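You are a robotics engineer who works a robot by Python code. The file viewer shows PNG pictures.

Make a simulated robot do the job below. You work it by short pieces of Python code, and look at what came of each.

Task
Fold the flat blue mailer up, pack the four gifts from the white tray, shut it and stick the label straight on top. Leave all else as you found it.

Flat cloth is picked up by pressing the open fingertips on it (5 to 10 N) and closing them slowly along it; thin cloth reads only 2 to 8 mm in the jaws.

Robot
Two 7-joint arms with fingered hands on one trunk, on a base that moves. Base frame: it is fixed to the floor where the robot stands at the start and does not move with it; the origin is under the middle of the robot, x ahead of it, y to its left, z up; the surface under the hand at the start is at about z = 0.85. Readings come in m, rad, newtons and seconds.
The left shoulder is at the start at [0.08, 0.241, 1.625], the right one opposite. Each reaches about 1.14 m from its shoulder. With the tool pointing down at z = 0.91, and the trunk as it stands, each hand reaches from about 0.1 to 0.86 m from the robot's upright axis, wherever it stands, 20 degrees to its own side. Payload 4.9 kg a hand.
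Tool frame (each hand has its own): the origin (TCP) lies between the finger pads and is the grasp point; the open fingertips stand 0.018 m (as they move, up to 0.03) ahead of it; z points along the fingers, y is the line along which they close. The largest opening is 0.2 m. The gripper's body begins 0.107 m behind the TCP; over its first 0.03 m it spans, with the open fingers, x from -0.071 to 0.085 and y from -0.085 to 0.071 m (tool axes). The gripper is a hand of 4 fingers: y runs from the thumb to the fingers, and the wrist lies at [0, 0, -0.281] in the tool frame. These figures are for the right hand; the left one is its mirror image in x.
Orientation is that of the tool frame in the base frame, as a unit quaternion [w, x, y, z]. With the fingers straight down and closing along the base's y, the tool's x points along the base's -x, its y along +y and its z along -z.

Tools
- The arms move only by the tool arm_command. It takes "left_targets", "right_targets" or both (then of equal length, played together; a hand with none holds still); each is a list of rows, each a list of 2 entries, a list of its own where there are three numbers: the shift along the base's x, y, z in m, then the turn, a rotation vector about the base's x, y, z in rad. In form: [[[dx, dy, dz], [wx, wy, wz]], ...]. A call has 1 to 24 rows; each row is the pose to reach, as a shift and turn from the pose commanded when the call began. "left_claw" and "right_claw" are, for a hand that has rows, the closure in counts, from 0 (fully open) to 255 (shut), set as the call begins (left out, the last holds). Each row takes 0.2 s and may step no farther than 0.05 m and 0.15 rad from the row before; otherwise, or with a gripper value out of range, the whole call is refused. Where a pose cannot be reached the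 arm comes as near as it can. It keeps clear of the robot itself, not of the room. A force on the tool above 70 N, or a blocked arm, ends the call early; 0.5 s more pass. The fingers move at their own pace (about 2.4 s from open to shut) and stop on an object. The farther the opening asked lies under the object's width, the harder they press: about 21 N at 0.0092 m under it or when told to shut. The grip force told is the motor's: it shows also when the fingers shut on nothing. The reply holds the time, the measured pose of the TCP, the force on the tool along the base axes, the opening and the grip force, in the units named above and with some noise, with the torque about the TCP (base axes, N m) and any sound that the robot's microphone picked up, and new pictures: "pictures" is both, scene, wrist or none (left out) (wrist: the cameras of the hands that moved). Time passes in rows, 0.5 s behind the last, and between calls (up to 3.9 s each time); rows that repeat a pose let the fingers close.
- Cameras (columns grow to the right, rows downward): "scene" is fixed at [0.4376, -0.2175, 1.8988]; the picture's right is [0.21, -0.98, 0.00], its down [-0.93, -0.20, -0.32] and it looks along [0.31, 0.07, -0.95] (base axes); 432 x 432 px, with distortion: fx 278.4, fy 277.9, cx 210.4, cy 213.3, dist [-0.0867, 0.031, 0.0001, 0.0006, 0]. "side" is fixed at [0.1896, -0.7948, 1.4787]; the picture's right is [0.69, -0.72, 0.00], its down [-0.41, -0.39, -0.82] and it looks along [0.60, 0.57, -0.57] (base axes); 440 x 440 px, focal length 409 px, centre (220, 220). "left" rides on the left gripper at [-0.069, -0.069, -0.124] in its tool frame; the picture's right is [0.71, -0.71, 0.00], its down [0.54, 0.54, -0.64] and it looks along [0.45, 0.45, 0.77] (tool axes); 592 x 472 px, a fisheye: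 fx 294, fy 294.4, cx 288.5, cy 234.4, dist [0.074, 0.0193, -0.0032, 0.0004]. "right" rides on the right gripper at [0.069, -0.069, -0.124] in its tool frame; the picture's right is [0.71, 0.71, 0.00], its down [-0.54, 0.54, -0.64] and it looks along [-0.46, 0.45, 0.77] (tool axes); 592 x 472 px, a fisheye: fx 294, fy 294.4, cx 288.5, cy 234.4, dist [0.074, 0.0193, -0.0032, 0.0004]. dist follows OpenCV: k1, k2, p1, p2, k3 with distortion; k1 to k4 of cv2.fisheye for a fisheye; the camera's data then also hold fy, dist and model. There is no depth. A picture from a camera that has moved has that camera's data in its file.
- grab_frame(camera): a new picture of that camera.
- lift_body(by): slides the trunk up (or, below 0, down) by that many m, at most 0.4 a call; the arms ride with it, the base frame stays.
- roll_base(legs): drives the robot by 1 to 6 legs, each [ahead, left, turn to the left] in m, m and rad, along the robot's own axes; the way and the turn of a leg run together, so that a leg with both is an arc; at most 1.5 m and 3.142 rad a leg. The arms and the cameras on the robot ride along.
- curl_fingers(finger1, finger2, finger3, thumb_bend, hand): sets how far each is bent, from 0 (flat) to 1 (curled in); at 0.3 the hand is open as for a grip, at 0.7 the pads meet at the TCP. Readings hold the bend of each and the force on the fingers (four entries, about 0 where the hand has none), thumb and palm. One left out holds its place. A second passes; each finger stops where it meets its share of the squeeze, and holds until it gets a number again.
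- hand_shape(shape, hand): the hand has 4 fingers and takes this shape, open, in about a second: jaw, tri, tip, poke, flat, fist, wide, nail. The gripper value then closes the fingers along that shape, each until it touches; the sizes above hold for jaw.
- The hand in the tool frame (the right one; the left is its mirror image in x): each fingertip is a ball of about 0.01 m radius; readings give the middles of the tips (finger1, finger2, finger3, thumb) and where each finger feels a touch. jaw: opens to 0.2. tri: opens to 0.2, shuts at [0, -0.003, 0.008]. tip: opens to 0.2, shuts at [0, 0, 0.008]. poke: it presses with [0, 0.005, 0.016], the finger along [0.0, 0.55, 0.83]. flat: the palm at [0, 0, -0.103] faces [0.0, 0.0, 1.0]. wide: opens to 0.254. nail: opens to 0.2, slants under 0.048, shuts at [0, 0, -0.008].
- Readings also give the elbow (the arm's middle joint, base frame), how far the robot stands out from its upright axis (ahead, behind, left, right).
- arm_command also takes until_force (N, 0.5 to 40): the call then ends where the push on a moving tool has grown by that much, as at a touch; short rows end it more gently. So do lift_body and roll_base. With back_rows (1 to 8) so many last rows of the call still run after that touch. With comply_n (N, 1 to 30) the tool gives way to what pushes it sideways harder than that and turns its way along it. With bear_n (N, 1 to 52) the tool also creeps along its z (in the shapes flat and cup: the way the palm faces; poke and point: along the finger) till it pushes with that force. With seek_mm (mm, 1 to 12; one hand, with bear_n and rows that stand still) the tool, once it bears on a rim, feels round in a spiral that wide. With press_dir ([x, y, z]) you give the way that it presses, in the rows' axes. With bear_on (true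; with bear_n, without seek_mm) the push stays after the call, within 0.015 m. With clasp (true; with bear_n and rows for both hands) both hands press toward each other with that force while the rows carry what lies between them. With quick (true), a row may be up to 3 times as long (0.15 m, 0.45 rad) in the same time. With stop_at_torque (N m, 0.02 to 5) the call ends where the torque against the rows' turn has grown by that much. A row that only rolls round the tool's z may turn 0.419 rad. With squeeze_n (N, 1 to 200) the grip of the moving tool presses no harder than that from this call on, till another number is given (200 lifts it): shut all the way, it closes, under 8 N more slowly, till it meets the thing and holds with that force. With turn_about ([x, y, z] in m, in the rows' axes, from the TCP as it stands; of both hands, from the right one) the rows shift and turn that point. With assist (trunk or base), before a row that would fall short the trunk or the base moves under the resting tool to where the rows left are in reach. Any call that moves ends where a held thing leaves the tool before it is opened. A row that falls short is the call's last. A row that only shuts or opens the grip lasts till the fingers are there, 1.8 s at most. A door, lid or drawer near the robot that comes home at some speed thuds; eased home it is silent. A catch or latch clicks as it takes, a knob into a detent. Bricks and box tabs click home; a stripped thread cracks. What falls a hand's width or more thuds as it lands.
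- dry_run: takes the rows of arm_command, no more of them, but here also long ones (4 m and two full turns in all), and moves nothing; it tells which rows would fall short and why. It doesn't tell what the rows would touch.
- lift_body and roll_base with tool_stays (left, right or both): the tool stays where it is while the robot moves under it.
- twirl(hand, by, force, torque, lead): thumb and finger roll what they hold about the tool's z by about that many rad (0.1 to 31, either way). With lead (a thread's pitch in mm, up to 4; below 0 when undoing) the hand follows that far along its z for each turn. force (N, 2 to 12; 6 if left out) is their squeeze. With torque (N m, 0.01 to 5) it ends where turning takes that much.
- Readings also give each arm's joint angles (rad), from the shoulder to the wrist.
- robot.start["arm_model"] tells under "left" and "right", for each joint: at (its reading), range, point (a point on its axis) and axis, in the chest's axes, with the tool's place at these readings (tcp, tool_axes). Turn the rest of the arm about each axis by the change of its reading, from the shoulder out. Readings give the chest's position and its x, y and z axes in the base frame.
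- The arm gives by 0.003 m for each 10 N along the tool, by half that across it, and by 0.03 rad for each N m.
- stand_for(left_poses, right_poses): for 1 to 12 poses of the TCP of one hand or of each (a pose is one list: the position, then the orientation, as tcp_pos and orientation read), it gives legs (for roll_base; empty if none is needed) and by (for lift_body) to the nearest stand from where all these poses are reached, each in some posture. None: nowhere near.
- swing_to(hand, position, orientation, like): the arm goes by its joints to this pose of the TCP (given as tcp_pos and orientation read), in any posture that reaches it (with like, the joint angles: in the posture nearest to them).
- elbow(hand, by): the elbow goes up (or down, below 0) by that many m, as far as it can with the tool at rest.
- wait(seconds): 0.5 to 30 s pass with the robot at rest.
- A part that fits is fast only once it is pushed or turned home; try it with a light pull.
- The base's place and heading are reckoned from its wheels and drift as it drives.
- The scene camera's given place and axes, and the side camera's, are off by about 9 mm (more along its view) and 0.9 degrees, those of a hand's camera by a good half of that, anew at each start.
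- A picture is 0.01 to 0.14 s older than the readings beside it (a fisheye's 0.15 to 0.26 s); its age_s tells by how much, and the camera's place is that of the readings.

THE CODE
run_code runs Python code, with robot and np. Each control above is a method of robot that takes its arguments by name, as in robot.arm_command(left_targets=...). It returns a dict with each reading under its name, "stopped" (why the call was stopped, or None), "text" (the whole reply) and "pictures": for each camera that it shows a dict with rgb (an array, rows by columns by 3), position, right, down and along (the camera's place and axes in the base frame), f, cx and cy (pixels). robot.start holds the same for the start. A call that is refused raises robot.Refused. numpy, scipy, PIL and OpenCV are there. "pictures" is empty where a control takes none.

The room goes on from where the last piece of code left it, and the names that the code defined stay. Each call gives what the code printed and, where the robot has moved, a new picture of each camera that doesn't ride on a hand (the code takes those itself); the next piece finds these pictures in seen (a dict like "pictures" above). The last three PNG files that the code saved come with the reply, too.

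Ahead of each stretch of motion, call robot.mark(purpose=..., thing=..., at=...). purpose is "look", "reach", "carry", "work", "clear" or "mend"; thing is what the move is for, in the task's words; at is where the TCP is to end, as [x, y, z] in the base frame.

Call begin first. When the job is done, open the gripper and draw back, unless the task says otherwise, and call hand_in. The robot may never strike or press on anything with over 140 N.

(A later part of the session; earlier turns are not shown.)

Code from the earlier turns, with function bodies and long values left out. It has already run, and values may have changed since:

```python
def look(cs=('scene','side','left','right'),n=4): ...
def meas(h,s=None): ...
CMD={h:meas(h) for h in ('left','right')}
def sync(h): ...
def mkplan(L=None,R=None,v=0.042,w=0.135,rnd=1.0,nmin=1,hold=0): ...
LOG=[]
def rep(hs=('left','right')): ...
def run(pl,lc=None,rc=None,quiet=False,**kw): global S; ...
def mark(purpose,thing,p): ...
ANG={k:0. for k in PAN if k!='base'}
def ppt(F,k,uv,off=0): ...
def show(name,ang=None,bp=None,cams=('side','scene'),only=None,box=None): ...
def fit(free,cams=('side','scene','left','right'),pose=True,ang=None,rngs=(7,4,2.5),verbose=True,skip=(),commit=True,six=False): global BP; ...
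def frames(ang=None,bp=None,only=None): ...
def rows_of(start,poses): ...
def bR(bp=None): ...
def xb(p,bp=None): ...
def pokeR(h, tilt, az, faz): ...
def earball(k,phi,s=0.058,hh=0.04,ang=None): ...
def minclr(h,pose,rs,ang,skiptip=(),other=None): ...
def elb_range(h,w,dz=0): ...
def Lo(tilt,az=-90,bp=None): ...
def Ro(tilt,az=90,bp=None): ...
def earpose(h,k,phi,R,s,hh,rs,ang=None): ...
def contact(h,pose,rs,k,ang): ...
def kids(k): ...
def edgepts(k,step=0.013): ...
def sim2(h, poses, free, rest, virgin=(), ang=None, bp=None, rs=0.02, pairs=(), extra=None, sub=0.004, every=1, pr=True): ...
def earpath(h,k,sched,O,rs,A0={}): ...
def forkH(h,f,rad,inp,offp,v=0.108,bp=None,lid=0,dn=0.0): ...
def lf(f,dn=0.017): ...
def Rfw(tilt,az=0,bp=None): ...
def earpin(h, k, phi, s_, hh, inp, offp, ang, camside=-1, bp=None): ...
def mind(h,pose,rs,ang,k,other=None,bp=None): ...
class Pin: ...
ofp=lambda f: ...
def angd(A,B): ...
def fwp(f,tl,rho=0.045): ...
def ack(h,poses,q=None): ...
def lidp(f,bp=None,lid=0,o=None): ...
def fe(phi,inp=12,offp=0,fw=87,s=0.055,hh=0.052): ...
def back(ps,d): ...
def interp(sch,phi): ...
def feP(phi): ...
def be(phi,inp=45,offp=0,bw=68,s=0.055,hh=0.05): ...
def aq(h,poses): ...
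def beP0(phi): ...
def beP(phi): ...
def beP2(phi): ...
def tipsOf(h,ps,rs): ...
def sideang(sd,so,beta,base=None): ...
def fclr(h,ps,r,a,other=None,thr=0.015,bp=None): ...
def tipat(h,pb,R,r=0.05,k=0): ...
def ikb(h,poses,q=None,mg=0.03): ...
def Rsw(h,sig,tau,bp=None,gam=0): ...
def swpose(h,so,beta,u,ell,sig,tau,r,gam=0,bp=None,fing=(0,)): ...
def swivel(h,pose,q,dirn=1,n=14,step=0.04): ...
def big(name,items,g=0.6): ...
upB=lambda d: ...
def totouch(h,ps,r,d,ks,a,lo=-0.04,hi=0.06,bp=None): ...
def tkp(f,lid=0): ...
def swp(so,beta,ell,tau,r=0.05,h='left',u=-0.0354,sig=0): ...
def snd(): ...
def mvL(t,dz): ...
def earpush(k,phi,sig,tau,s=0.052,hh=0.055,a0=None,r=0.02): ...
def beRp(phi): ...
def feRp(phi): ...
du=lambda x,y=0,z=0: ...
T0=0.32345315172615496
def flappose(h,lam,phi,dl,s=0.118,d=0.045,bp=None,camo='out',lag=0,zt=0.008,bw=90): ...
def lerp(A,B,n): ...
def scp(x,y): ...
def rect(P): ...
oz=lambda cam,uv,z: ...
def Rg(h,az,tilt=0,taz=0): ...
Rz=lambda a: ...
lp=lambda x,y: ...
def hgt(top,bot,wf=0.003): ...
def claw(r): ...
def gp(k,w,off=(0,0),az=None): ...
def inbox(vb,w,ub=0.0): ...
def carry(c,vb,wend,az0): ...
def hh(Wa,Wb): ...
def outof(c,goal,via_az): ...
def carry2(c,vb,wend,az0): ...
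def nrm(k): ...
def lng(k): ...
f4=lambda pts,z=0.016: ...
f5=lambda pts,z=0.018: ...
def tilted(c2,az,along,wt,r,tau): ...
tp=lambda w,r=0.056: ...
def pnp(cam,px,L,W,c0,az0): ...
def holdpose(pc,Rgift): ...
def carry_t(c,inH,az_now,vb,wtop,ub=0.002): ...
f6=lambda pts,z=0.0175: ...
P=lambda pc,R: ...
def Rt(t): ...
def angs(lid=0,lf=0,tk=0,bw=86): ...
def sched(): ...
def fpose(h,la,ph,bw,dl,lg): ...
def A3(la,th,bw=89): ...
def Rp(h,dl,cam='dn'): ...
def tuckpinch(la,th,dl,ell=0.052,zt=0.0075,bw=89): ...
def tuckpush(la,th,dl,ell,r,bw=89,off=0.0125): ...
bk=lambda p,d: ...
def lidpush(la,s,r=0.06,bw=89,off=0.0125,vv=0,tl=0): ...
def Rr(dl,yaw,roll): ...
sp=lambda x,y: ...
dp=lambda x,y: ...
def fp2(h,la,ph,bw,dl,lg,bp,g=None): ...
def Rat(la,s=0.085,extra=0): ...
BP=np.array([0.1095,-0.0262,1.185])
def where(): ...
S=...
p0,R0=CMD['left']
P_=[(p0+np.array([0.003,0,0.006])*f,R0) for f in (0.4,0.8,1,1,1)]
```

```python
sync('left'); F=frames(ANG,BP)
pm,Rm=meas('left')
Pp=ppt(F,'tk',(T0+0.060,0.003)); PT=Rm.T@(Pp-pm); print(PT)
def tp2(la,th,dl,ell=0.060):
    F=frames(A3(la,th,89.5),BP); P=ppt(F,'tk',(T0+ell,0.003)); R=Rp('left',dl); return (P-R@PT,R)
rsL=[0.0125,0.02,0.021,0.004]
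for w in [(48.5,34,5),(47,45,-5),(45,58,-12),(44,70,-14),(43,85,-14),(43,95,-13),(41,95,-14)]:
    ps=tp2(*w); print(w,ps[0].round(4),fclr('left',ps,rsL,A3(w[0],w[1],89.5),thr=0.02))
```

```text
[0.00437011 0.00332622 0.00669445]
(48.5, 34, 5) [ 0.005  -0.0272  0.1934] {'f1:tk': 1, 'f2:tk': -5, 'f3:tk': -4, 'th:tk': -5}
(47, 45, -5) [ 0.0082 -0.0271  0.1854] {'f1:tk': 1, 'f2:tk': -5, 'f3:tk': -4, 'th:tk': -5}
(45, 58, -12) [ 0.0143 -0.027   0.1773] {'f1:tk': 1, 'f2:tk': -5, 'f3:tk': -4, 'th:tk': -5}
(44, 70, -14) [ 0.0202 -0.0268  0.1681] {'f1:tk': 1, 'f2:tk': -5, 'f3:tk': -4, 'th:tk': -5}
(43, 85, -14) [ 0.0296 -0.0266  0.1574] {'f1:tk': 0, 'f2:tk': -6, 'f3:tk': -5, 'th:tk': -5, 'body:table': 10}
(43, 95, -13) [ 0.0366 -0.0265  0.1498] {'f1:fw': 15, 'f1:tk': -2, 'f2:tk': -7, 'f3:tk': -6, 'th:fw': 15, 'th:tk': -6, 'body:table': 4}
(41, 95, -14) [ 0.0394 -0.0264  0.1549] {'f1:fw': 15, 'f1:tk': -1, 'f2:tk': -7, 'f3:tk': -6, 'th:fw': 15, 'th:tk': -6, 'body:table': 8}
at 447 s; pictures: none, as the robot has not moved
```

```python
wps=[tp2(47,45,-4),tp2(45,58,-11),tp2(43.5,72,-13)]
wps=[(p+np.array([0.002,0,-0.0015])*f,R) for (p,R),f in zip(wps,(0.3,0.7,1))]
pl=mkplan(L=wps,v=0.005,w=0.07)
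print(len(pl['left']), robot.dry_run(left_targets=rows_of(CMD['left'],pl['left']))['text'][:40])
mark('work','tuck of the blue mailer',wps[-1][0])
run(pl); rep(('right',))
print(S['left_fingertips'],S['left_bend'],S.get('left_touch'))
V=look(); fit(['lid','tk'],ang={'lid':44,'tk':70}); where()
show('a.png',ANG,BP,('side','left'))
```

```text
8 every row is in reach
left fingertips at
L p [ 0.0198 -0.0279  0.1678] z [0.97 0.02 0.23] F [-6.2  1.7  3.1] w 0.0056 g 14.1 ff [0.1, 12.4, 9.2, 0.0, 30.6, 0.1] q [1.02, 0.49, -2.37, 1.79, -1.5, -1.41, 0.97]
t 448.7 stopped: None ["left joints allow a turn about the tool's z of: [4.189, -1.92]"]
R p [ 0.2269 -0.0212  0.1215] z [-0.  0. -1.] F [4.4 0.2 2.7] w 0.1088 g 0.0 ff [3.4, 1.5, 0.0, 0.0, 0.1, 0.1] q [0.18, 1.54, -2.05, 1.16, 1.74, -1.12, -1.42]
t 448.7 stopped: None ["left joints allow a turn about the tool's z of: [4.189, -1.92]"]
[[-0.0111, 0.004, 0.0087], [0.0019, 0.0192, 0.0045], [0.0204, 0.0015, 0.0034], [0.0007, -0.0028, 0.0069]] [0.69, 0.68, 0.68, 0.7] [None, [-0.0027, 0.0146, 0.0089], [0.015, -0.0041, 0.0078], [0.0005, 0.0019, 0.0074]]
BP [ 0.1124 -0.0258  1.5484] {'lid': (45.4, 42), 'tk': (65.7, 106)} n [327, 110, 62, 76] med 0.68
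L on tuck [[0.0597, -0.0103, 0.0108], [0.0613, -0.0119, -0.0095], [0.0622, 0.0137, -0.0102], [0.0609, 0.0028, 0.0071]]
R on lid [[0.0304, -0.0432, -0.0142], [0.0317, 0.0478, -0.0129]]
at 449 s; pictures: scene, side, a.png
```

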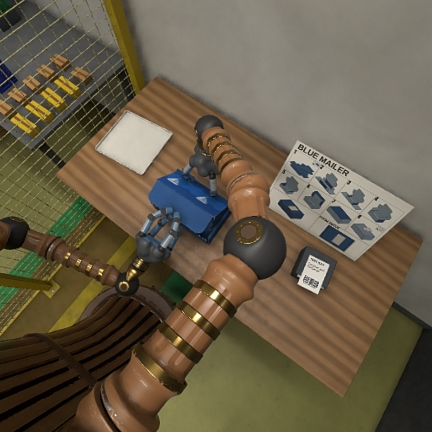

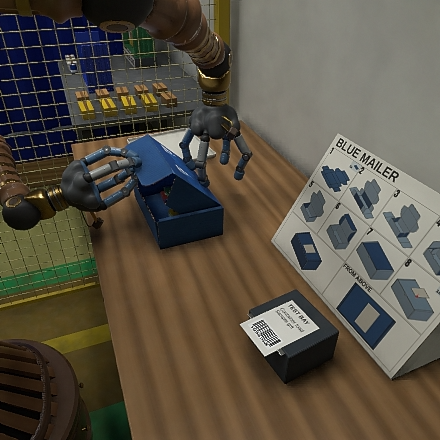

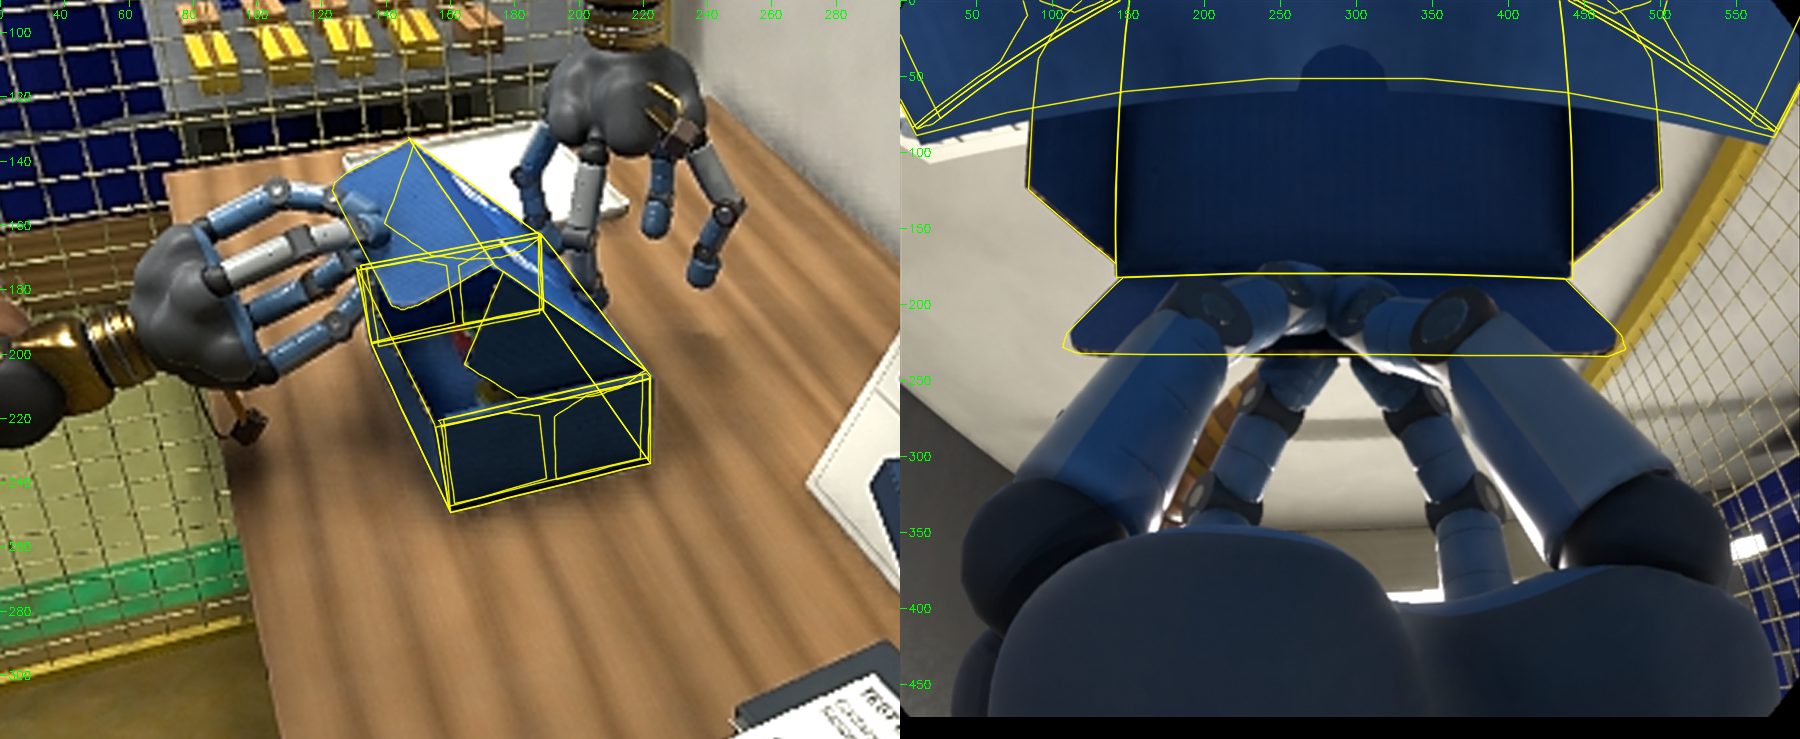

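```python
print(CMD['left'][0]-meas('left')[0])
wps=[tp2(43.5,81,-13),tp2(42,96,-10)]
wps=[(p+np.array([0.003,0.0,-0.001]),R) for (p,R) in wps]
for ps,a in zip(wps,[(43.5,81),(42,96)]): print(ps[0].round(4),fclr('left',ps,rsL,A3(*a,89.5),thr=0.02))
pl=mkplan(L=wps,v=0.005,w=0.07)
t=robot.dry_run(left_targets=rows_of(CMD['left'],pl['left']))['text']; print(len(pl['left']),t[:40])
assert 'every row' in t
mark('work','tuck of the blue mailer',wps[-1][0])
run(pl); rep(('right',))
print(S['left_fingertips'],S['left_bend'],S.get('left_touch'),S['left_moment'])
V=look(); fit(['lid','tk'],ang={'lid':43,'tk':92}); where()
show('a.png',ANG,BP,('side','left'))
```

```text
[ 0.00394251  0.00112213 -0.00158462]
[ 0.0332 -0.0258  0.1585] {'f1:tk': 3, 'f2:tk': -8, 'f3:tk': -8, 'th:tk': -3, 'body:table': 13}
[ 0.0451 -0.0254  0.151 ] {'f1:fw': 15, 'f1:tk': 0, 'f2:tk': -10, 'f3:tk': -10, 'th:fw': 15, 'th:tk': -3, 'body:table': 11}
6 every row is in reach
left fingertips at
L p [ 0.0377 -0.0263  0.1539] z [0.98 0.02 0.21] F [-11.6  -0.6   7.6] w 0.0057 g 13.8 ff [0.1, 16.4, 15.2, 0.1, 30.0, 0.1] q [1.0, 0.48, -2.32, 1.74, -1.48, -1.37, 1.0]
t 450.4 stopped: None ["left joints allow a turn about the tool's z of: [4.014, -1.92]"]
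R p [ 0.2288 -0.0197  0.1226] z [ 0.  0. -1.] F [ 9.7 -0.6  5.9] w 0.109 g 0.0 ff [6.7, 4.4, 0.0, 0.0, 0.1, 0.1] q [0.18, 1.54, -2.05, 1.15, 1.74, -1.12, -1.42]
t 450.4 stopped: None ["left joints allow a turn about the tool's z of: [4.014, -1.92]"]
[[-0.0111, 0.004, 0.0087], [0.0079, 0.0199, 0.005], [0.0194, 0.0067, 0.0037], [0.0, -0.0025, 0.0079]] [0.69, 0.67, 0.67, 0.7] [None, [0.0041, 0.0167, 0.0153], [0.0178, 0.0025, 0.0149], [-0.0001, -0.0034, 0.0009]] [-0.35, -0.63, -0.1]
BP [ 0.1132 -0.0262  1.4924] {'lid': (42.0, 42), 'tk': (87.7, 98)} n [315, 149, 29, 75] med 0.76
L on tuck [[0.0652, -0.0088, 0.0136], [0.0572, -0.0066, -0.01], [0.0589, 0.0109, -0.0095], [0.0644, 0.0037, 0.0104]]
R on lid [[0.0311, -0.0414, -0.014], [0.0325, 0.0495, -0.0124]]
at 451 s; pictures: scene, side, a.png
```

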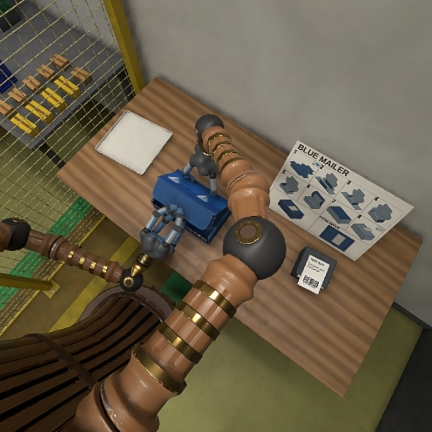

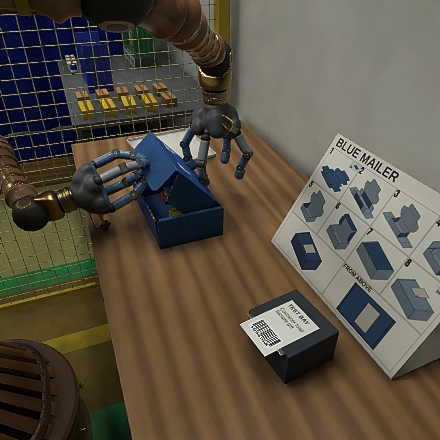

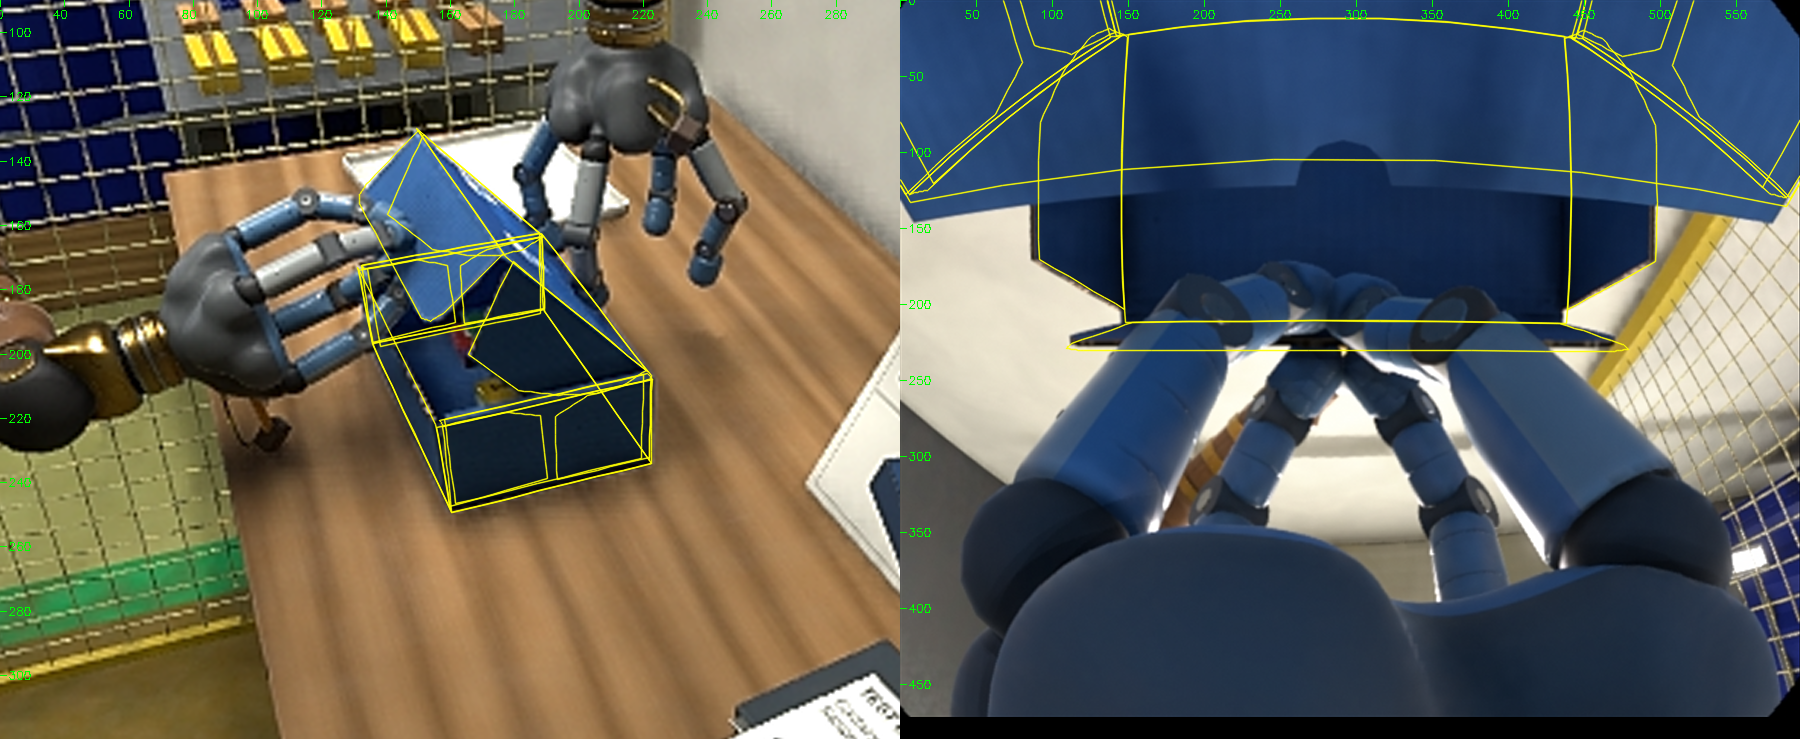

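```python
print(CMD['left'][0]-meas('left')[0])
PU=np.array([0.0125,0.012,0.0047])
def tp3(la,th,dl,ell,off=0.0105,pu=None):
    F=frames(A3(la,th,89.5),BP); P=ppt(F,'tk',(T0+ell,0.002))-off*F['tk'][0][:,2]; R=Rp('left',dl); return (P-R@(PU if pu is None else pu),R)
print('now',tp3(42,87.7,-12,0.058,0.0098)[0],meas('left')[0])
ps=tp3(42,101,-7,0.055); ps=(ps[0]+np.array([0.0045,0.0005,-0.0015]),ps[1])
print(ps[0].round(4),CMD['left'][0].round(4),fclr('left',ps,rsL,A3(42,101,89.5),thr=0.02))
pl=mkplan(L=[ps],v=0.003,w=0.03,nmin=4)
t=robot.dry_run(left_targets=rows_of(CMD['left'],pl['left']))['text']; print(len(pl['left']),t[:40])
```

```text
[ 0.0074654   0.00081093 -0.00294643]
now [ 0.03700979 -0.02653486  0.15572626] [ 0.03767634 -0.02625815  0.15390009]
[ 0.0493 -0.0258  0.1462] [ 0.0451 -0.0254  0.151 ] {'f1:fw': 13, 'f1:tk': -1, 'f2:tk': -12, 'f3:tk': -12, 'th:fw': 13, 'th:tk': -4, 'body:table': 12}
4 every row is in reach
left fingertips at
at 451 s; pictures: scene, side
```

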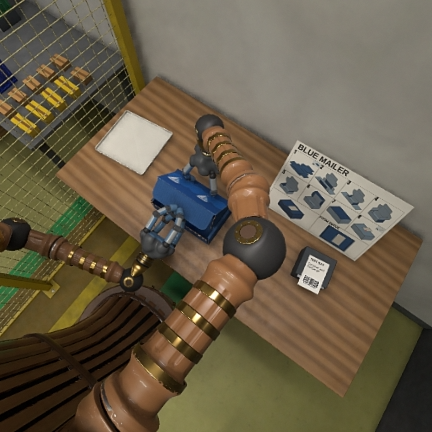

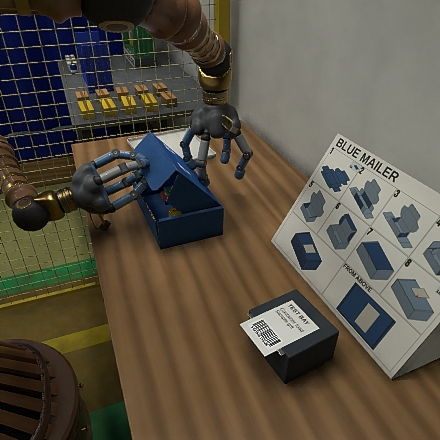

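```python
ps=tp3(41.5,102,-8,0.055); ps=(ps[0]+np.array([0.005,0.0005,-0.0015]),ps[1])
print(ps[0].round(4),fclr('left',ps,[0.025,0.02,0.02,0.025],A3(42,101,89.5),thr=0.02))
pl=mkplan(L=[ps],v=0.003,w=0.03,nmin=3)
mark('work','tuck of the blue mailer',ps[0])
run(pl); rep(('right',))
print(S['left_fingertips'],S['left_bend'],S['left_moment'])
V=look(); fit(['lid','tk'],ang={'lid':42,'tk':94}); where()
show('a.png',ANG,BP,('side','left'))
```

```text
[ 0.0515 -0.0258  0.1467] {'f1:fw': 7, 'f1:tk': 7, 'f2:tk': -13, 'f3:tk': -13, 'th:fw': 7, 'th:tk': 7, 'body:table': 11}
L p [ 0.0452 -0.0264  0.1512] z [0.98 0.03 0.18] F [-13.1   0.8   9.8] w 0.0057 g 13.9 ff [0.0, 19.7, 21.7, 0.0, 33.4, 0.0] q [1.0, 0.48, -2.3, 1.75, -1.44, -1.35, 0.97]
t 451.8 stopped: None ["left joints allow a turn about the tool's z of: [4.189, -1.92]"]
R p [ 0.2288 -0.0201  0.1239] z [ 0.  0. -1.] F [12.5  1.3  6.8] w 0.1092 g 0.0 ff [9.0, 3.8, 0.0, 0.0, 0.0, 0.0] q [0.18, 1.54, -2.04, 1.15, 1.75, -1.13, -1.42]
t 451.8 stopped: None ["left joints allow a turn about the tool's z of: [4.189, -1.92]"]
[[-0.0109, 0.0033, 0.0093], [0.0087, 0.0206, 0.004], [0.0212, 0.0079, 0.0044], [-0.0002, -0.0044, 0.0074]] [0.69, 0.67, 0.67, 0.7] [-0.54, -0.82, -0.01]
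BP [ 0.1125 -0.0259  1.5539] {'lid': (40.7, 39), 'tk': (94.7, 92)} n [310, 146, 33, 70] med 0.80
L on tuck [[0.066, -0.0087, 0.0153], [0.0555, -0.0071, -0.0091], [0.0553, 0.0107, -0.0088], [0.0664, 0.0043, 0.0125]]
R on lid [[0.0333, -0.0434, -0.0133], [0.0338, 0.0491, -0.0119]]
at 452 s; pictures: scene, side, a.png
```

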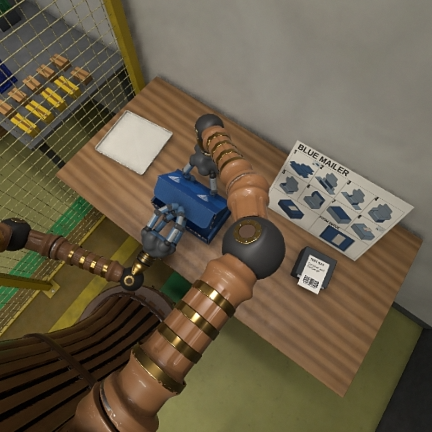

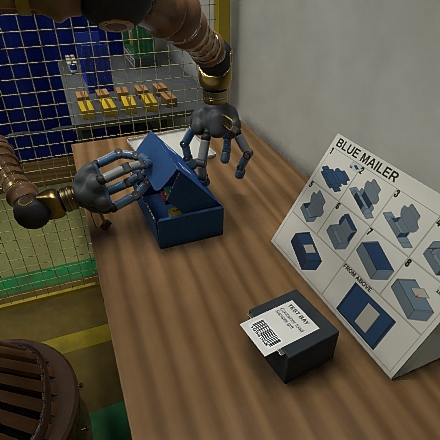

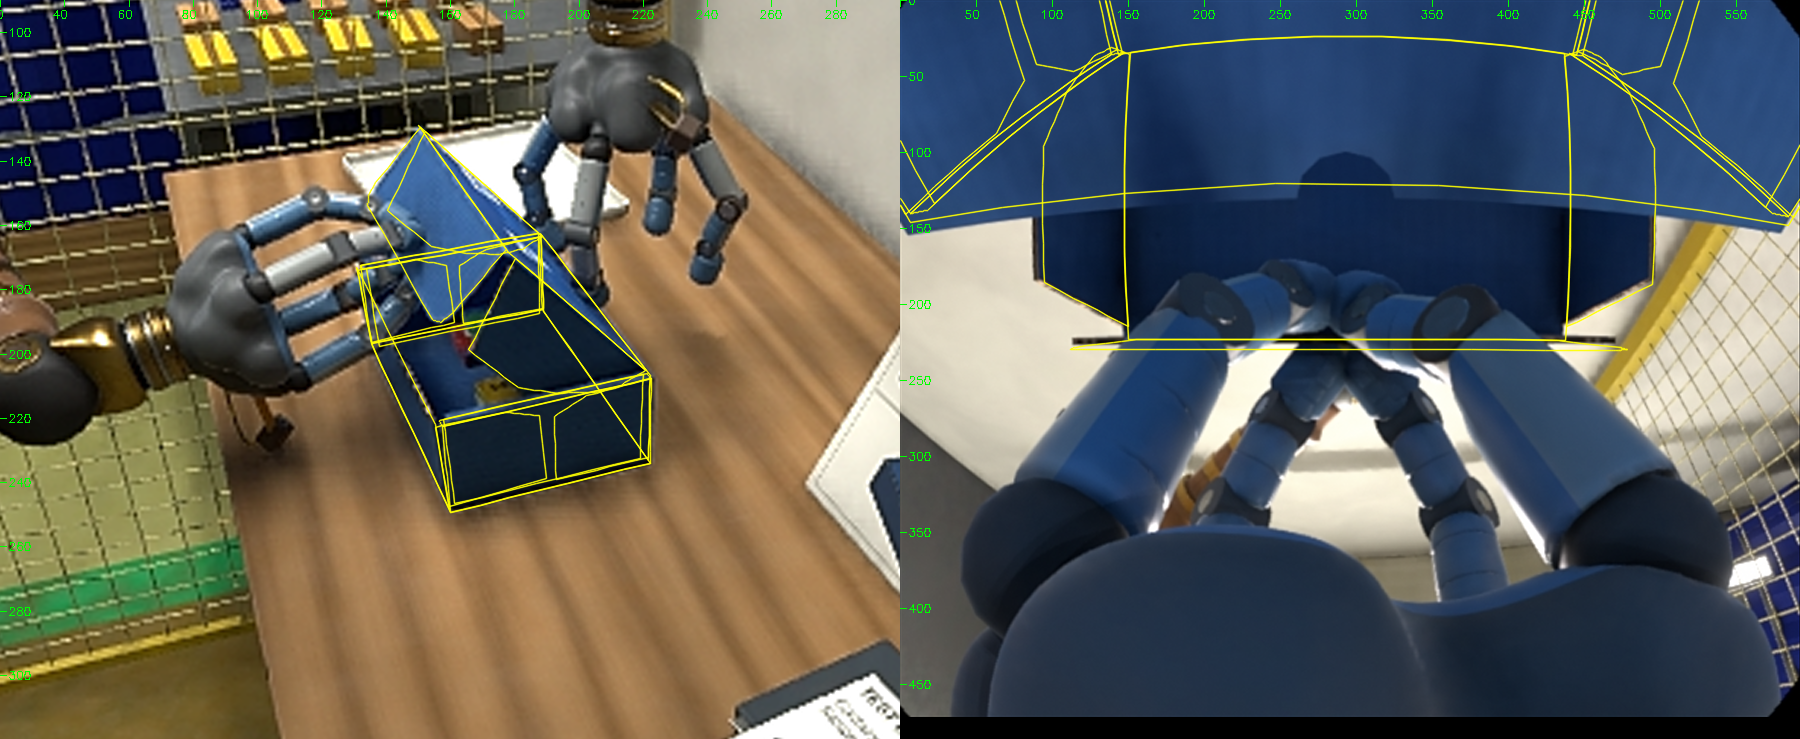

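```python
p0,R0=CMD['right']
mark('work','tuck of the blue mailer',CMD['left'][0])
run({'right':[(p0+np.array([0.0017,0,0.0016]),R0)]}); rep(('left',))
S=robot.curl_fingers(finger1=0.645,thumb_bend=0.645,hand='left'); LOG.append(S); rep()
print(S['left_fingertips'],S['left_bend'],S['left_moment'])
V=look(); fit(['lid','tk'],ang={'lid':43,'tk':99}); where()
show('a.png',ANG,BP,('side','left'))
```

```text
R p [ 0.2286 -0.02    0.1255] z [ 0.  0. -1.] F [10.8  0.7  4.3] w 0.1093 g 0.0 ff [6.8, 3.2, 0.1, 0.0, 0.0, 0.0] q [0.18, 1.54, -2.04, 1.15, 1.74, -1.12, -1.42]
t 452.4 stopped: None ["right joints allow a turn about the tool's z of: [4.538, -1.571]"]
L p [ 0.0457 -0.0263  0.1513] z [0.98 0.03 0.18] F [-12.8   0.9  10.3] w 0.0057 g 14.3 ff [0.0, 19.5, 21.5, 0.0, 33.3, 0.0] q [1.0, 0.48, -2.3, 1.75, -1.44, -1.35, 0.97]
t 452.4 stopped: None ["right joints allow a turn about the tool's z of: [4.538, -1.571]"]
L p [ 0.049  -0.0265  0.1476] z [0.99 0.02 0.15] F [-4.4 -0.9  3. ] w 0.0134 g 6.2 ff [0.2, 6.3, 4.0, 0.0, 2.4, 0.0] q [1.01, 0.48, -2.3, 1.76, -1.41, -1.34, 0.95]
R p [ 0.2286 -0.0195  0.124 ] z [-0.  0. -1.] F [6.5 0.2 3.8] w 0.1102 g 0.0 ff [6.0, 1.4, 0.0, 0.0, 0.0, 0.0] q [0.18, 1.54, -2.04, 1.16, 1.74, -1.12, -1.42]
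t 453.6 stopped: None []
[[-0.02, 0.0004, 0.0105], [0.0061, 0.0171, 0.0032], [0.0183, 0.0042, 0.0024], [0.0006, -0.0199, 0.0125]] [0.65, 0.7, 0.69, 0.69] [-0.14, -0.13, -0.02]
BP [ 0.1112 -0.0264  1.4708] {'lid': (41.7, 41), 'tk': (105.5, 103)} n [295, 142, 31, 74] med 0.67
L on tuck [[0.0712, -0.0129, 0.0152], [0.0536, -0.0064, -0.0105], [0.0544, 0.0113, -0.0108], [0.0696, 0.016, 0.0164]]
R on lid [[0.0338, -0.0415, -0.0131], [0.034, 0.0502, -0.0131]]
at 454 s; pictures: scene, side, a.png
```

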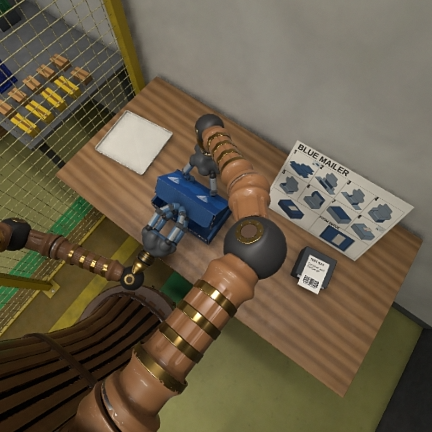

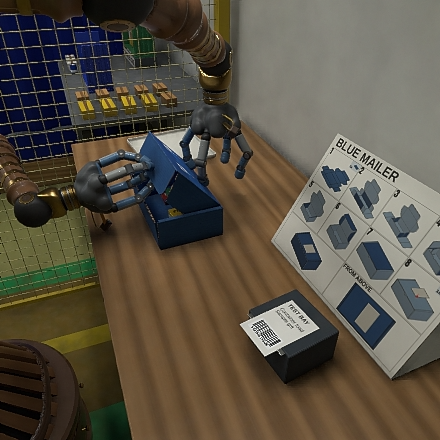

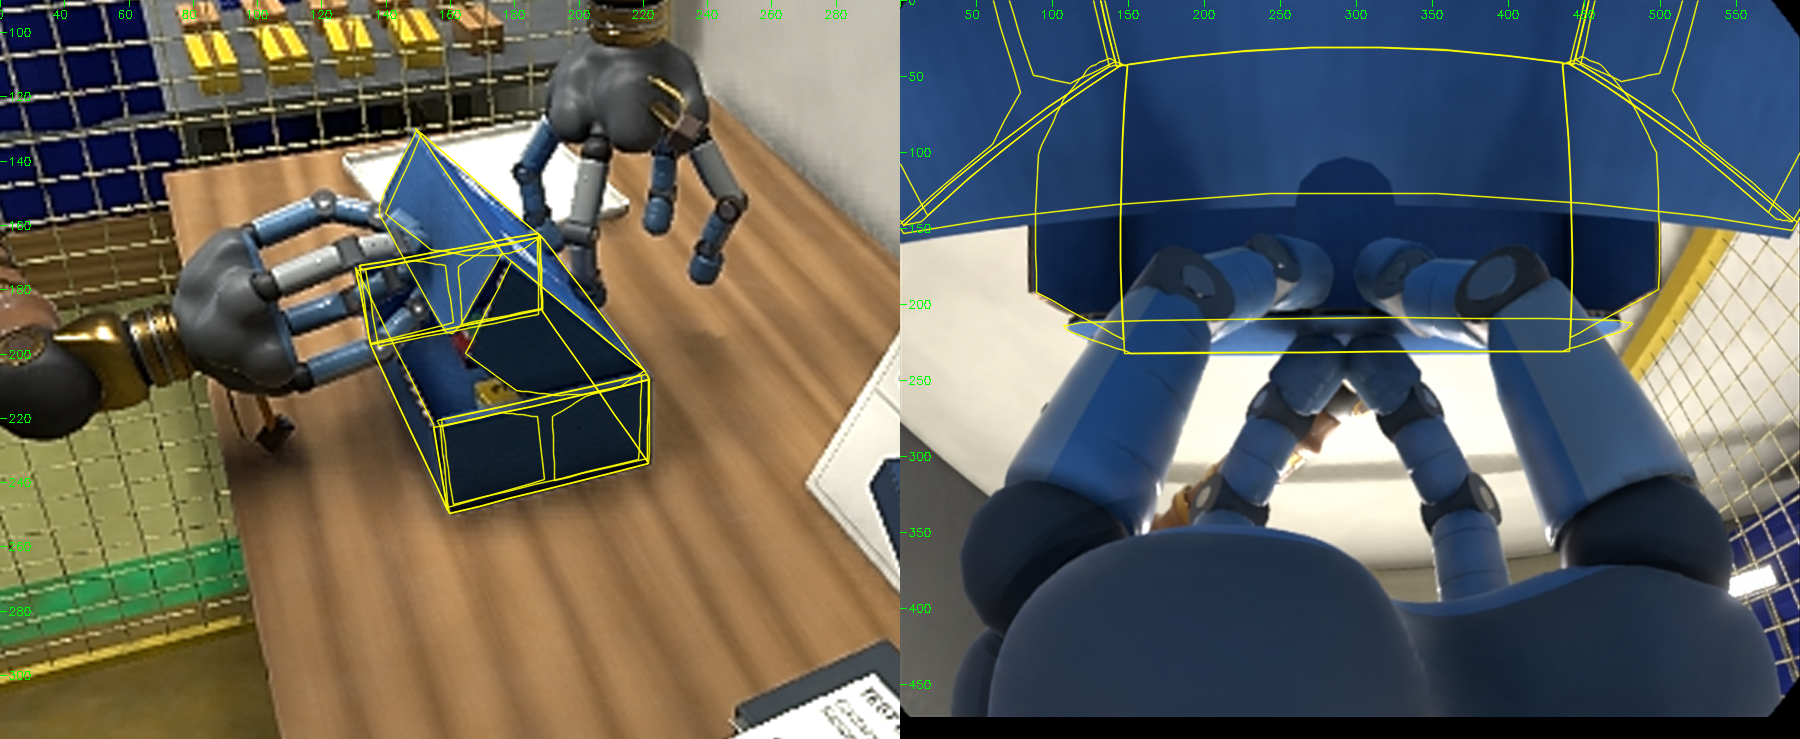

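```python
print(CMD['left'][0]-meas('left')[0],CMD['right'][0]-meas('right')[0])
def pu(r): return np.array([r/2,r/2,0.0075])
def tp4(la,th,dl,ell,r,off=0.0115): return tp3(la,th,dl,ell,off,pu(r))
print('now',tp3(41.7,105.5,-8.6,0.054,0.0106,np.array([0.0122,0.0106,0.0028]))[0],meas('left')[0])
for r in (0.034,0.038,0.044):
  print('r',r)
  for la,th,dl,ell in [(42,106,8,.051),(42.5,107,16,.05),(43,108,24,.0485),(45,109,32,.047),(48,110,39,.045),(52,110,44,.044),(56,110,46,.043),(60,110,46,.043),(64,110,46,.042),(68,108,46,.042)]:
    ps=tp4(la,th,dl,ell,r); print(la,th,dl,ps[0].round(4),{k:v for k,v in fclr('left',ps,r,A3(la,th,89.5),thr=0.016).items() if k[:2] in('f1','f2','bo')})
```

```text
[ 0.00247958  0.00071323 -0.00087794] [-0.00142307 -0.00369942 -0.00112491]
now [ 0.04900261 -0.02710185  0.14759518] [ 0.04898964 -0.02650164  0.14760009]
r 0.034
42 106 8 [ 0.0393 -0.0262  0.1431] {'f1:tk': 8, 'f2:tk': -2}
42.5 107 16 [ 0.0367 -0.0263  0.1438] {'f1:tk': 8, 'f2:tk': -2}
43 108 24 [ 0.0346 -0.0263  0.1454] {'f1:tk': 8, 'f2:tk': -2}
45 109 32 [ 0.0307 -0.0264  0.1436] {'f1:tk': 12, 'f2:tk': -2}
48 110 39 [ 0.0264 -0.0266  0.1398] {'f1:tk': 16, 'f2:tk': -2}
52 110 44 [ 0.021  -0.0267  0.1322] {'f2:tk': -2}
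56 110 46 [ 0.0168 -0.0268  0.1233] {'f1:fw': 14, 'f2:tk': -2}
60 110 46 [ 0.0136 -0.0269  0.1124] {'f1:fw': 11, 'f2:tk': -2}
64 110 46 [ 0.0112 -0.0269  0.1023] {'f1:fw': 12, 'f2:lid': 16, 'f2:tk': -2}
68 108 46 [ 0.0079 -0.027   0.0915] {'f2:fw': 7, 'f2:lid': 15, 'f2:tk': -2}
r 0.038
42 106 8 [ 0.0389 -0.0262  0.1403] {'f1:fw': 12, 'f1:tk': 13, 'f2:tk': -2}
42.5 107 16 [ 0.0359 -0.0263  0.1411] {'f1:fw': 16, 'f1:tk': 13, 'f2:tk': -2}
43 108 24 [ 0.0335 -0.0264  0.1428] {'f1:tk': 14, 'f2:tk': -2}
45 109 32 [ 0.0292 -0.0265  0.1412] {'f2:tk': -2}
48 110 39 [ 0.0246 -0.0266  0.1376] {'f2:tk': -2}
52 110 44 [ 0.019  -0.0267  0.1302] {'f2:tk': -2}
56 110 46 [ 0.0148 -0.0268  0.1213] {'f1:fw': 15, 'f2:tk': -2}
60 110 46 [ 0.0115 -0.0269  0.1104] {'f1:fw': 14, 'f2:tk': -2}
64 110 46 [ 0.0091 -0.027   0.1003] {'f2:tk': -2}
68 108 46 [ 0.0059 -0.0271  0.0896] {'f2:fw': 7, 'f2:lid': 16, 'f2:tk': -2}
r 0.044
42 106 8 [ 0.0384 -0.0262  0.1361] {'f1:fw': 5, 'f2:tk': -2}
42.5 107 16 [ 0.0348 -0.0263  0.137 ] {'f1:fw': 9, 'f2:tk': -2}
43 108 24 [ 0.0317 -0.0264  0.1389] {'f1:fw': 11, 'f2:tk': -2}
45 109 32 [ 0.0269 -0.0265  0.1376] {'f1:fw': 12, 'f2:tk': -2}
48 110 39 [ 0.022  -0.0267  0.1343] {'f1:fw': 15, 'f2:tk': -2}
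52 110 44 [ 0.016  -0.0268  0.1271] {'f2:tk': -2}
56 110 46 [ 0.0118 -0.0269  0.1184] {'f2:tk': -2}
60 110 46 [ 0.0085 -0.027   0.1075] {'f2:tk': -2}
64 110 46 [ 0.0061 -0.0271  0.0974] {'f2:tk': -2}
68 108 46 [ 0.0028 -0.0272  0.0866] {'f2:fw': 7, 'f2:tk': -2}
at 454 s; pictures: none, as the robot has not moved
```

```python
OFFL=np.array([0.0022,0.0007,-0.0008])
rows=[(42,105.5,-0.5,.0525,(0.015,0.0145,0.005),.011),(42,106,7.5,.051,pu(.037),.0115),(42.5,107,15.5,.05,pu(.037),.012),(43,108,23.5,.0485,pu(.037),.012),(45,109,31,.047,pu(.037),.012),(47.5,109.5,37,.046,pu(.037),.012),(50,110,41,.045,pu(.037),.012),(52,110,43,.0445,pu(.037),.012)]
P_=[]; PR_=[]
r0=lidpush(41.7,0.034,r=0.065,bw=89.5)[0]; c0,Rc=CMD['right']
for la,th,dl,ell,pu_,off in rows:
    p,R=tp3(la,th,dl,ell,off,np.array(pu_)); P_.append((p+OFFL,R))
    PR_.append((c0+lidpush(la,0.034,r=0.065,bw=89.5,off=0.0125+0.0007*(la-41.7)/10)[0]-r0,Rc))
    print(P_[-1][0].round(4),PR_[-1][0].round(4))
t=robot.dry_run(left_targets=rows_of(CMD['left'],P_),right_targets=rows_of(CMD['right'],PR_))['text']; print(t[:40])
Q,E,el=aq('left',P_); print(np.round(Q[-1],2),np.round(el[-1],3))
assert 'every row' in t
mark('work','tuck of the blue mailer',P_[-1][0])
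run({'left':P_,'right':PR_},lc=claw(0.037))
print(S['left_fingertips'],S['left_bend'],S['left_moment'])
V=look(); fit(['lid','tk'],ang={'lid':52,'tk':109}); where()
show('a.png',ANG,BP,('side','left'))
```

```text
[ 0.0468 -0.0257  0.143 ] [ 0.227  -0.0232  0.1228]
[ 0.0415 -0.0255  0.1401] [ 0.227  -0.0232  0.1228]
[ 0.0381 -0.0256  0.1411] [ 0.2267 -0.0232  0.1227]
[ 0.0357 -0.0257  0.1427] [ 0.2265 -0.0232  0.1226]
[ 0.0316 -0.0258  0.1409] [ 0.2254 -0.0233  0.1222]
[ 0.0273 -0.0259  0.1374] [ 0.2241 -0.0233  0.1217]
[ 0.0239 -0.026   0.1331] [ 0.2228 -0.0233  0.1211]
[ 0.0213 -0.026   0.1292] [ 0.2218 -0.0234  0.1206]
every row is in reach
left fingertips at
[ 1.09  0.28 -1.98  2.16 -0.4  -1.54  0.1 ] [-0.399  0.292  0.176]
L p [ 0.0185 -0.025   0.1292] z [ 0.74  0.02 -0.68] F [-3.5  1.4  2.5] w 0.0601 g 0.0 ff [0.1, 0.4, 3.0, 0.0, 0.0, 0.0] q [1.13, 0.29, -2.04, 2.17, -0.42, -1.55, 0.12]
R p [ 0.2218 -0.0202  0.1229] z [-0.  0. -1.] F [5.1 0.4 3.6] w 0.1093 g 0.0 ff [4.9, 0.6, 0.1, 0.1, 0.0, 0.1] q [0.18, 1.55, -2.06, 1.18, 1.75, -1.11, -1.4]
t 455.9 stopped: None ["left joints allow a turn about the tool's z of: [4.887, -2.967]", "right joints allow a turn about the tool's z of: [4.538, -1.571]"]
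[[-0.0369, -0.0005, 0.0083], [0.0003, 0.0458, 0.0086], [0.0469, -0.0026, 0.0089], [-0.0005, -0.0372, 0.0078]] [0.59, 0.56, 0.55, 0.59] [-0.03, -0.07, 0.05]
BP [ 0.1114 -0.026   1.5603] {'lid': (51.0, 44), 'tk': (113.8, 118)} n [310, 147, 96, 80] med 0.48
L on tuck [[0.0946, -0.022, -0.0388], [0.042, -0.0287, -0.012], [0.0429, 0.0385, -0.0123], [0.0942, 0.0297, -0.0394]]
R on lid [[0.0337, -0.0424, -0.0147], [0.0334, 0.0491, -0.0143]]
at 456 s; pictures: scene, side, a.png
```

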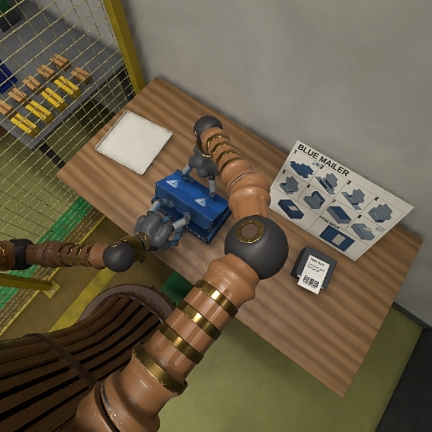

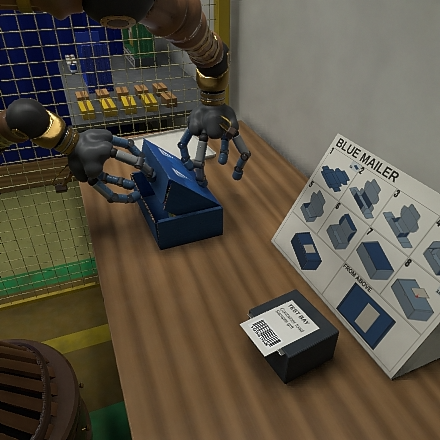

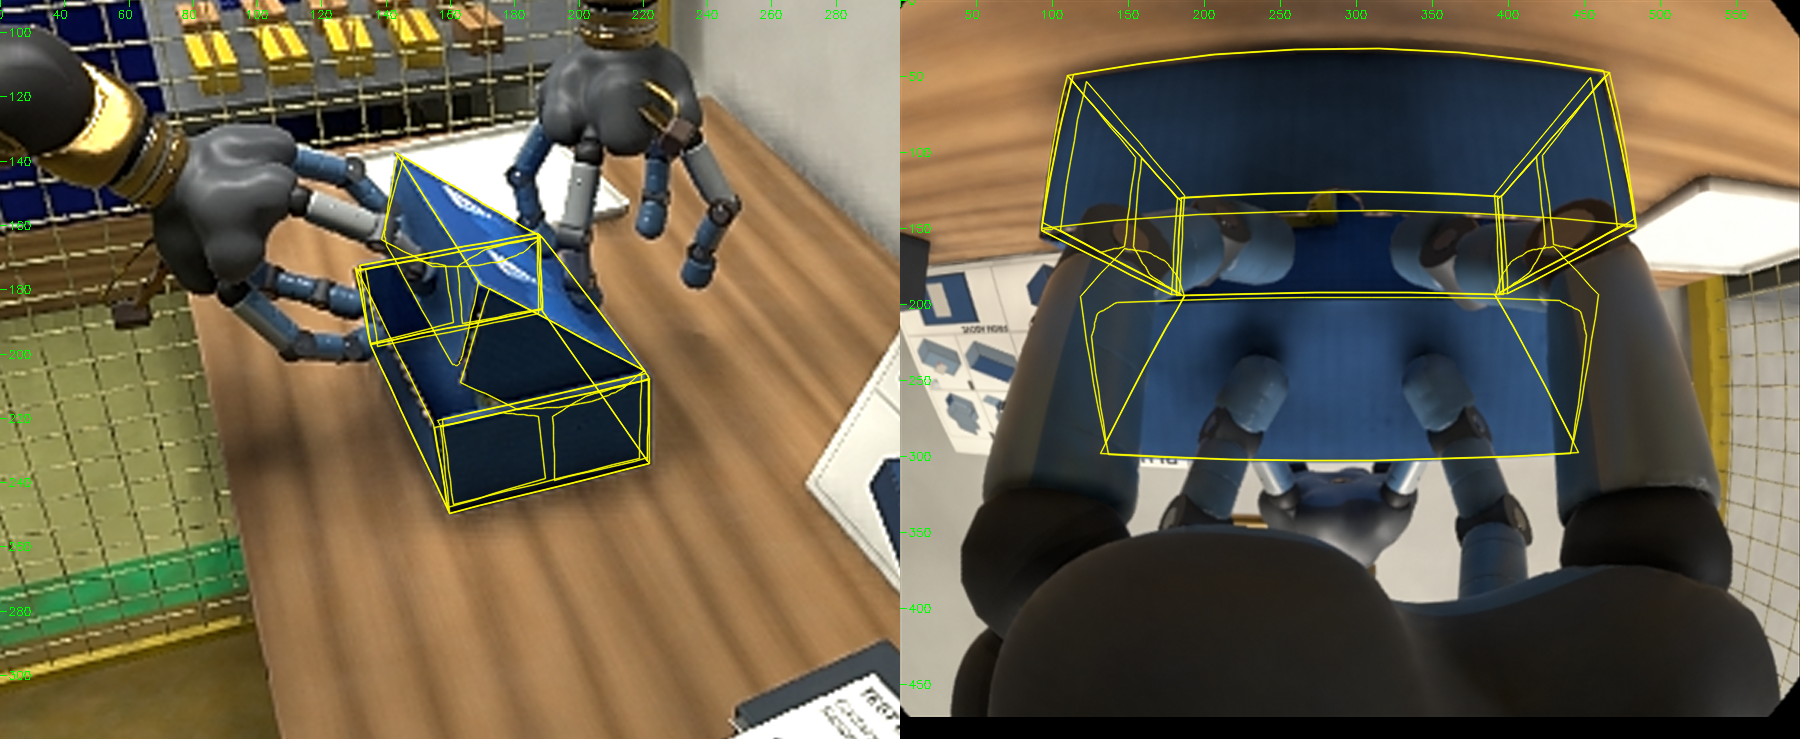

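```python
PU=np.array([0.0236,0.0216,0.0088]); rsL=[0.037,0.046,0.047,0.037]
b0=tp3(51,113.8,43,0.0425,0.0121)[0]; print(b0,meas('left')[0],CMD['left'][0])
cl=CMD['left'][0]
rows=[(53,113,43.5,.042),(56,112.5,44,.0415),(59,112,44,.041),(62,112,44,.0405),(64.5,111,44,.040),(66.5,110,44,.0395),(68,109,44,.039)]
P_=[]; PR_=[]
r0=lidpush(51,0.034,r=0.065,bw=89.5)[0]; c0,Rc=CMD['right']
for la,th,dl,ell in rows:
    p,R=tp3(la,th,dl,ell,0.0121); P_.append((cl+p-b0,R))
    PR_.append((c0+lidpush(la,0.034,r=0.065,bw=89.5)[0]-r0,Rc))
    print(P_[-1][0].round(4),PR_[-1][0].round(4),{k:v for k,v in fclr('left',(p,R),rsL,A3(la,th,89.5),thr=0.016).items() if k[:2] in('f1','f2','bo')},ppt(frames(A3(la,th,89.5),BP),'tk',(T0+0.0755,0)).round(4))
t=robot.dry_run(left_targets=rows_of(CMD['left'],P_),right_targets=rows_of(CMD['right'],PR_))['text']; print(t[:40])
assert 'every row' in t
mark('work','lid of the blue mailer',P_[-1][0])
run({'left':P_,'right':PR_})
V=look(); fit(['lid','tk'],ang={'lid':67.5,'tk':109}); where()
show('a.png',ANG,BP,('side','left'))
big('b.png',[('side',(80,120,260,270),5),('left',(50,50,550,350),2)],0.6)
```

```text
[ 0.01849734 -0.02798343  0.1295436 ] [ 0.01852594 -0.02496119  0.12920009] [ 0.02128875 -0.02603817  0.12916342]
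[ 0.0186 -0.0261  0.125 ] [ 0.2207 -0.0234  0.1199] {'f1:fw': 15, 'f2:tk': -1} [ 0.0475 -0.0278  0.1071]
[ 0.0152 -0.0262  0.118 ] [ 0.2191 -0.0234  0.1189] {'f1:fw': 14, 'f2:tk': -1} [ 0.0457 -0.0278  0.0995]
[ 0.0124 -0.0263  0.1106] [ 0.2176 -0.0235  0.1177] {'f1:fw': 15, 'f2:tk': -1} [ 0.0444 -0.0279  0.0918]
[ 0.0103 -0.0263  0.1029] [ 0.2161 -0.0235  0.1165] {'f2:tk': -1} [ 0.0441 -0.0279  0.084 ]
[ 0.0081 -0.0264  0.0967] [ 0.215  -0.0235  0.1154] {'f2:tk': -1} [ 0.0429 -0.0279  0.0775]
[ 0.0065 -0.0264  0.0919] [ 0.2141 -0.0236  0.1145] {'f2:fw': 15, 'f2:tk': -1} [ 0.0418 -0.0279  0.0724]
[ 0.0052 -0.0265  0.0884] [ 0.2134 -0.0236  0.1139] {'f2:fw': 11, 'f2:tk': -1} [ 0.0408 -0.028   0.0684]
every row is in reach
left fingertips at
L p [ 0.0028 -0.0269  0.0857] z [ 0.73  0.03 -0.69] F [-3.4 -0.3  1.3] w 0.0607 g 0.1 ff [0.0, 0.1, 3.5, 0.1, 0.0, 0.0] q [1.15, 0.35, -2.14, 2.12, -0.41, -1.52, 0.24]
R p [ 0.2147 -0.0212  0.1161] z [-0. -0. -1.] F [ 5.6 -0.3  4.5] w 0.1096 g 0.0 ff [5.5, 0.8, 0.0, 0.1, 0.0, 0.0] q [0.19, 1.55, -2.06, 1.2, 1.74, -1.1, -1.38]
t 457.9 stopped: None ["left joints allow a turn about the tool's z of: [4.887, -2.967]", "right joints allow a turn about the tool's z of: [4.538, -1.571]"]
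BP [ 0.1115 -0.0247  1.4556] {'lid': (67.9, 44), 'tk': (100.9, 107)} n [272, 167, 68, 88] med 0.67
L on tuck [[0.0928, -0.0251, -0.0368], [0.0428, -0.0328, -0.0059], [0.0421, 0.0331, -0.0063], [0.0924, 0.0266, -0.0376]]
R on lid [[0.0328, -0.0451, -0.0147], [0.0342, 0.0468, -0.0145]]
at 458 s; pictures: scene, side, a.png, b.png
```

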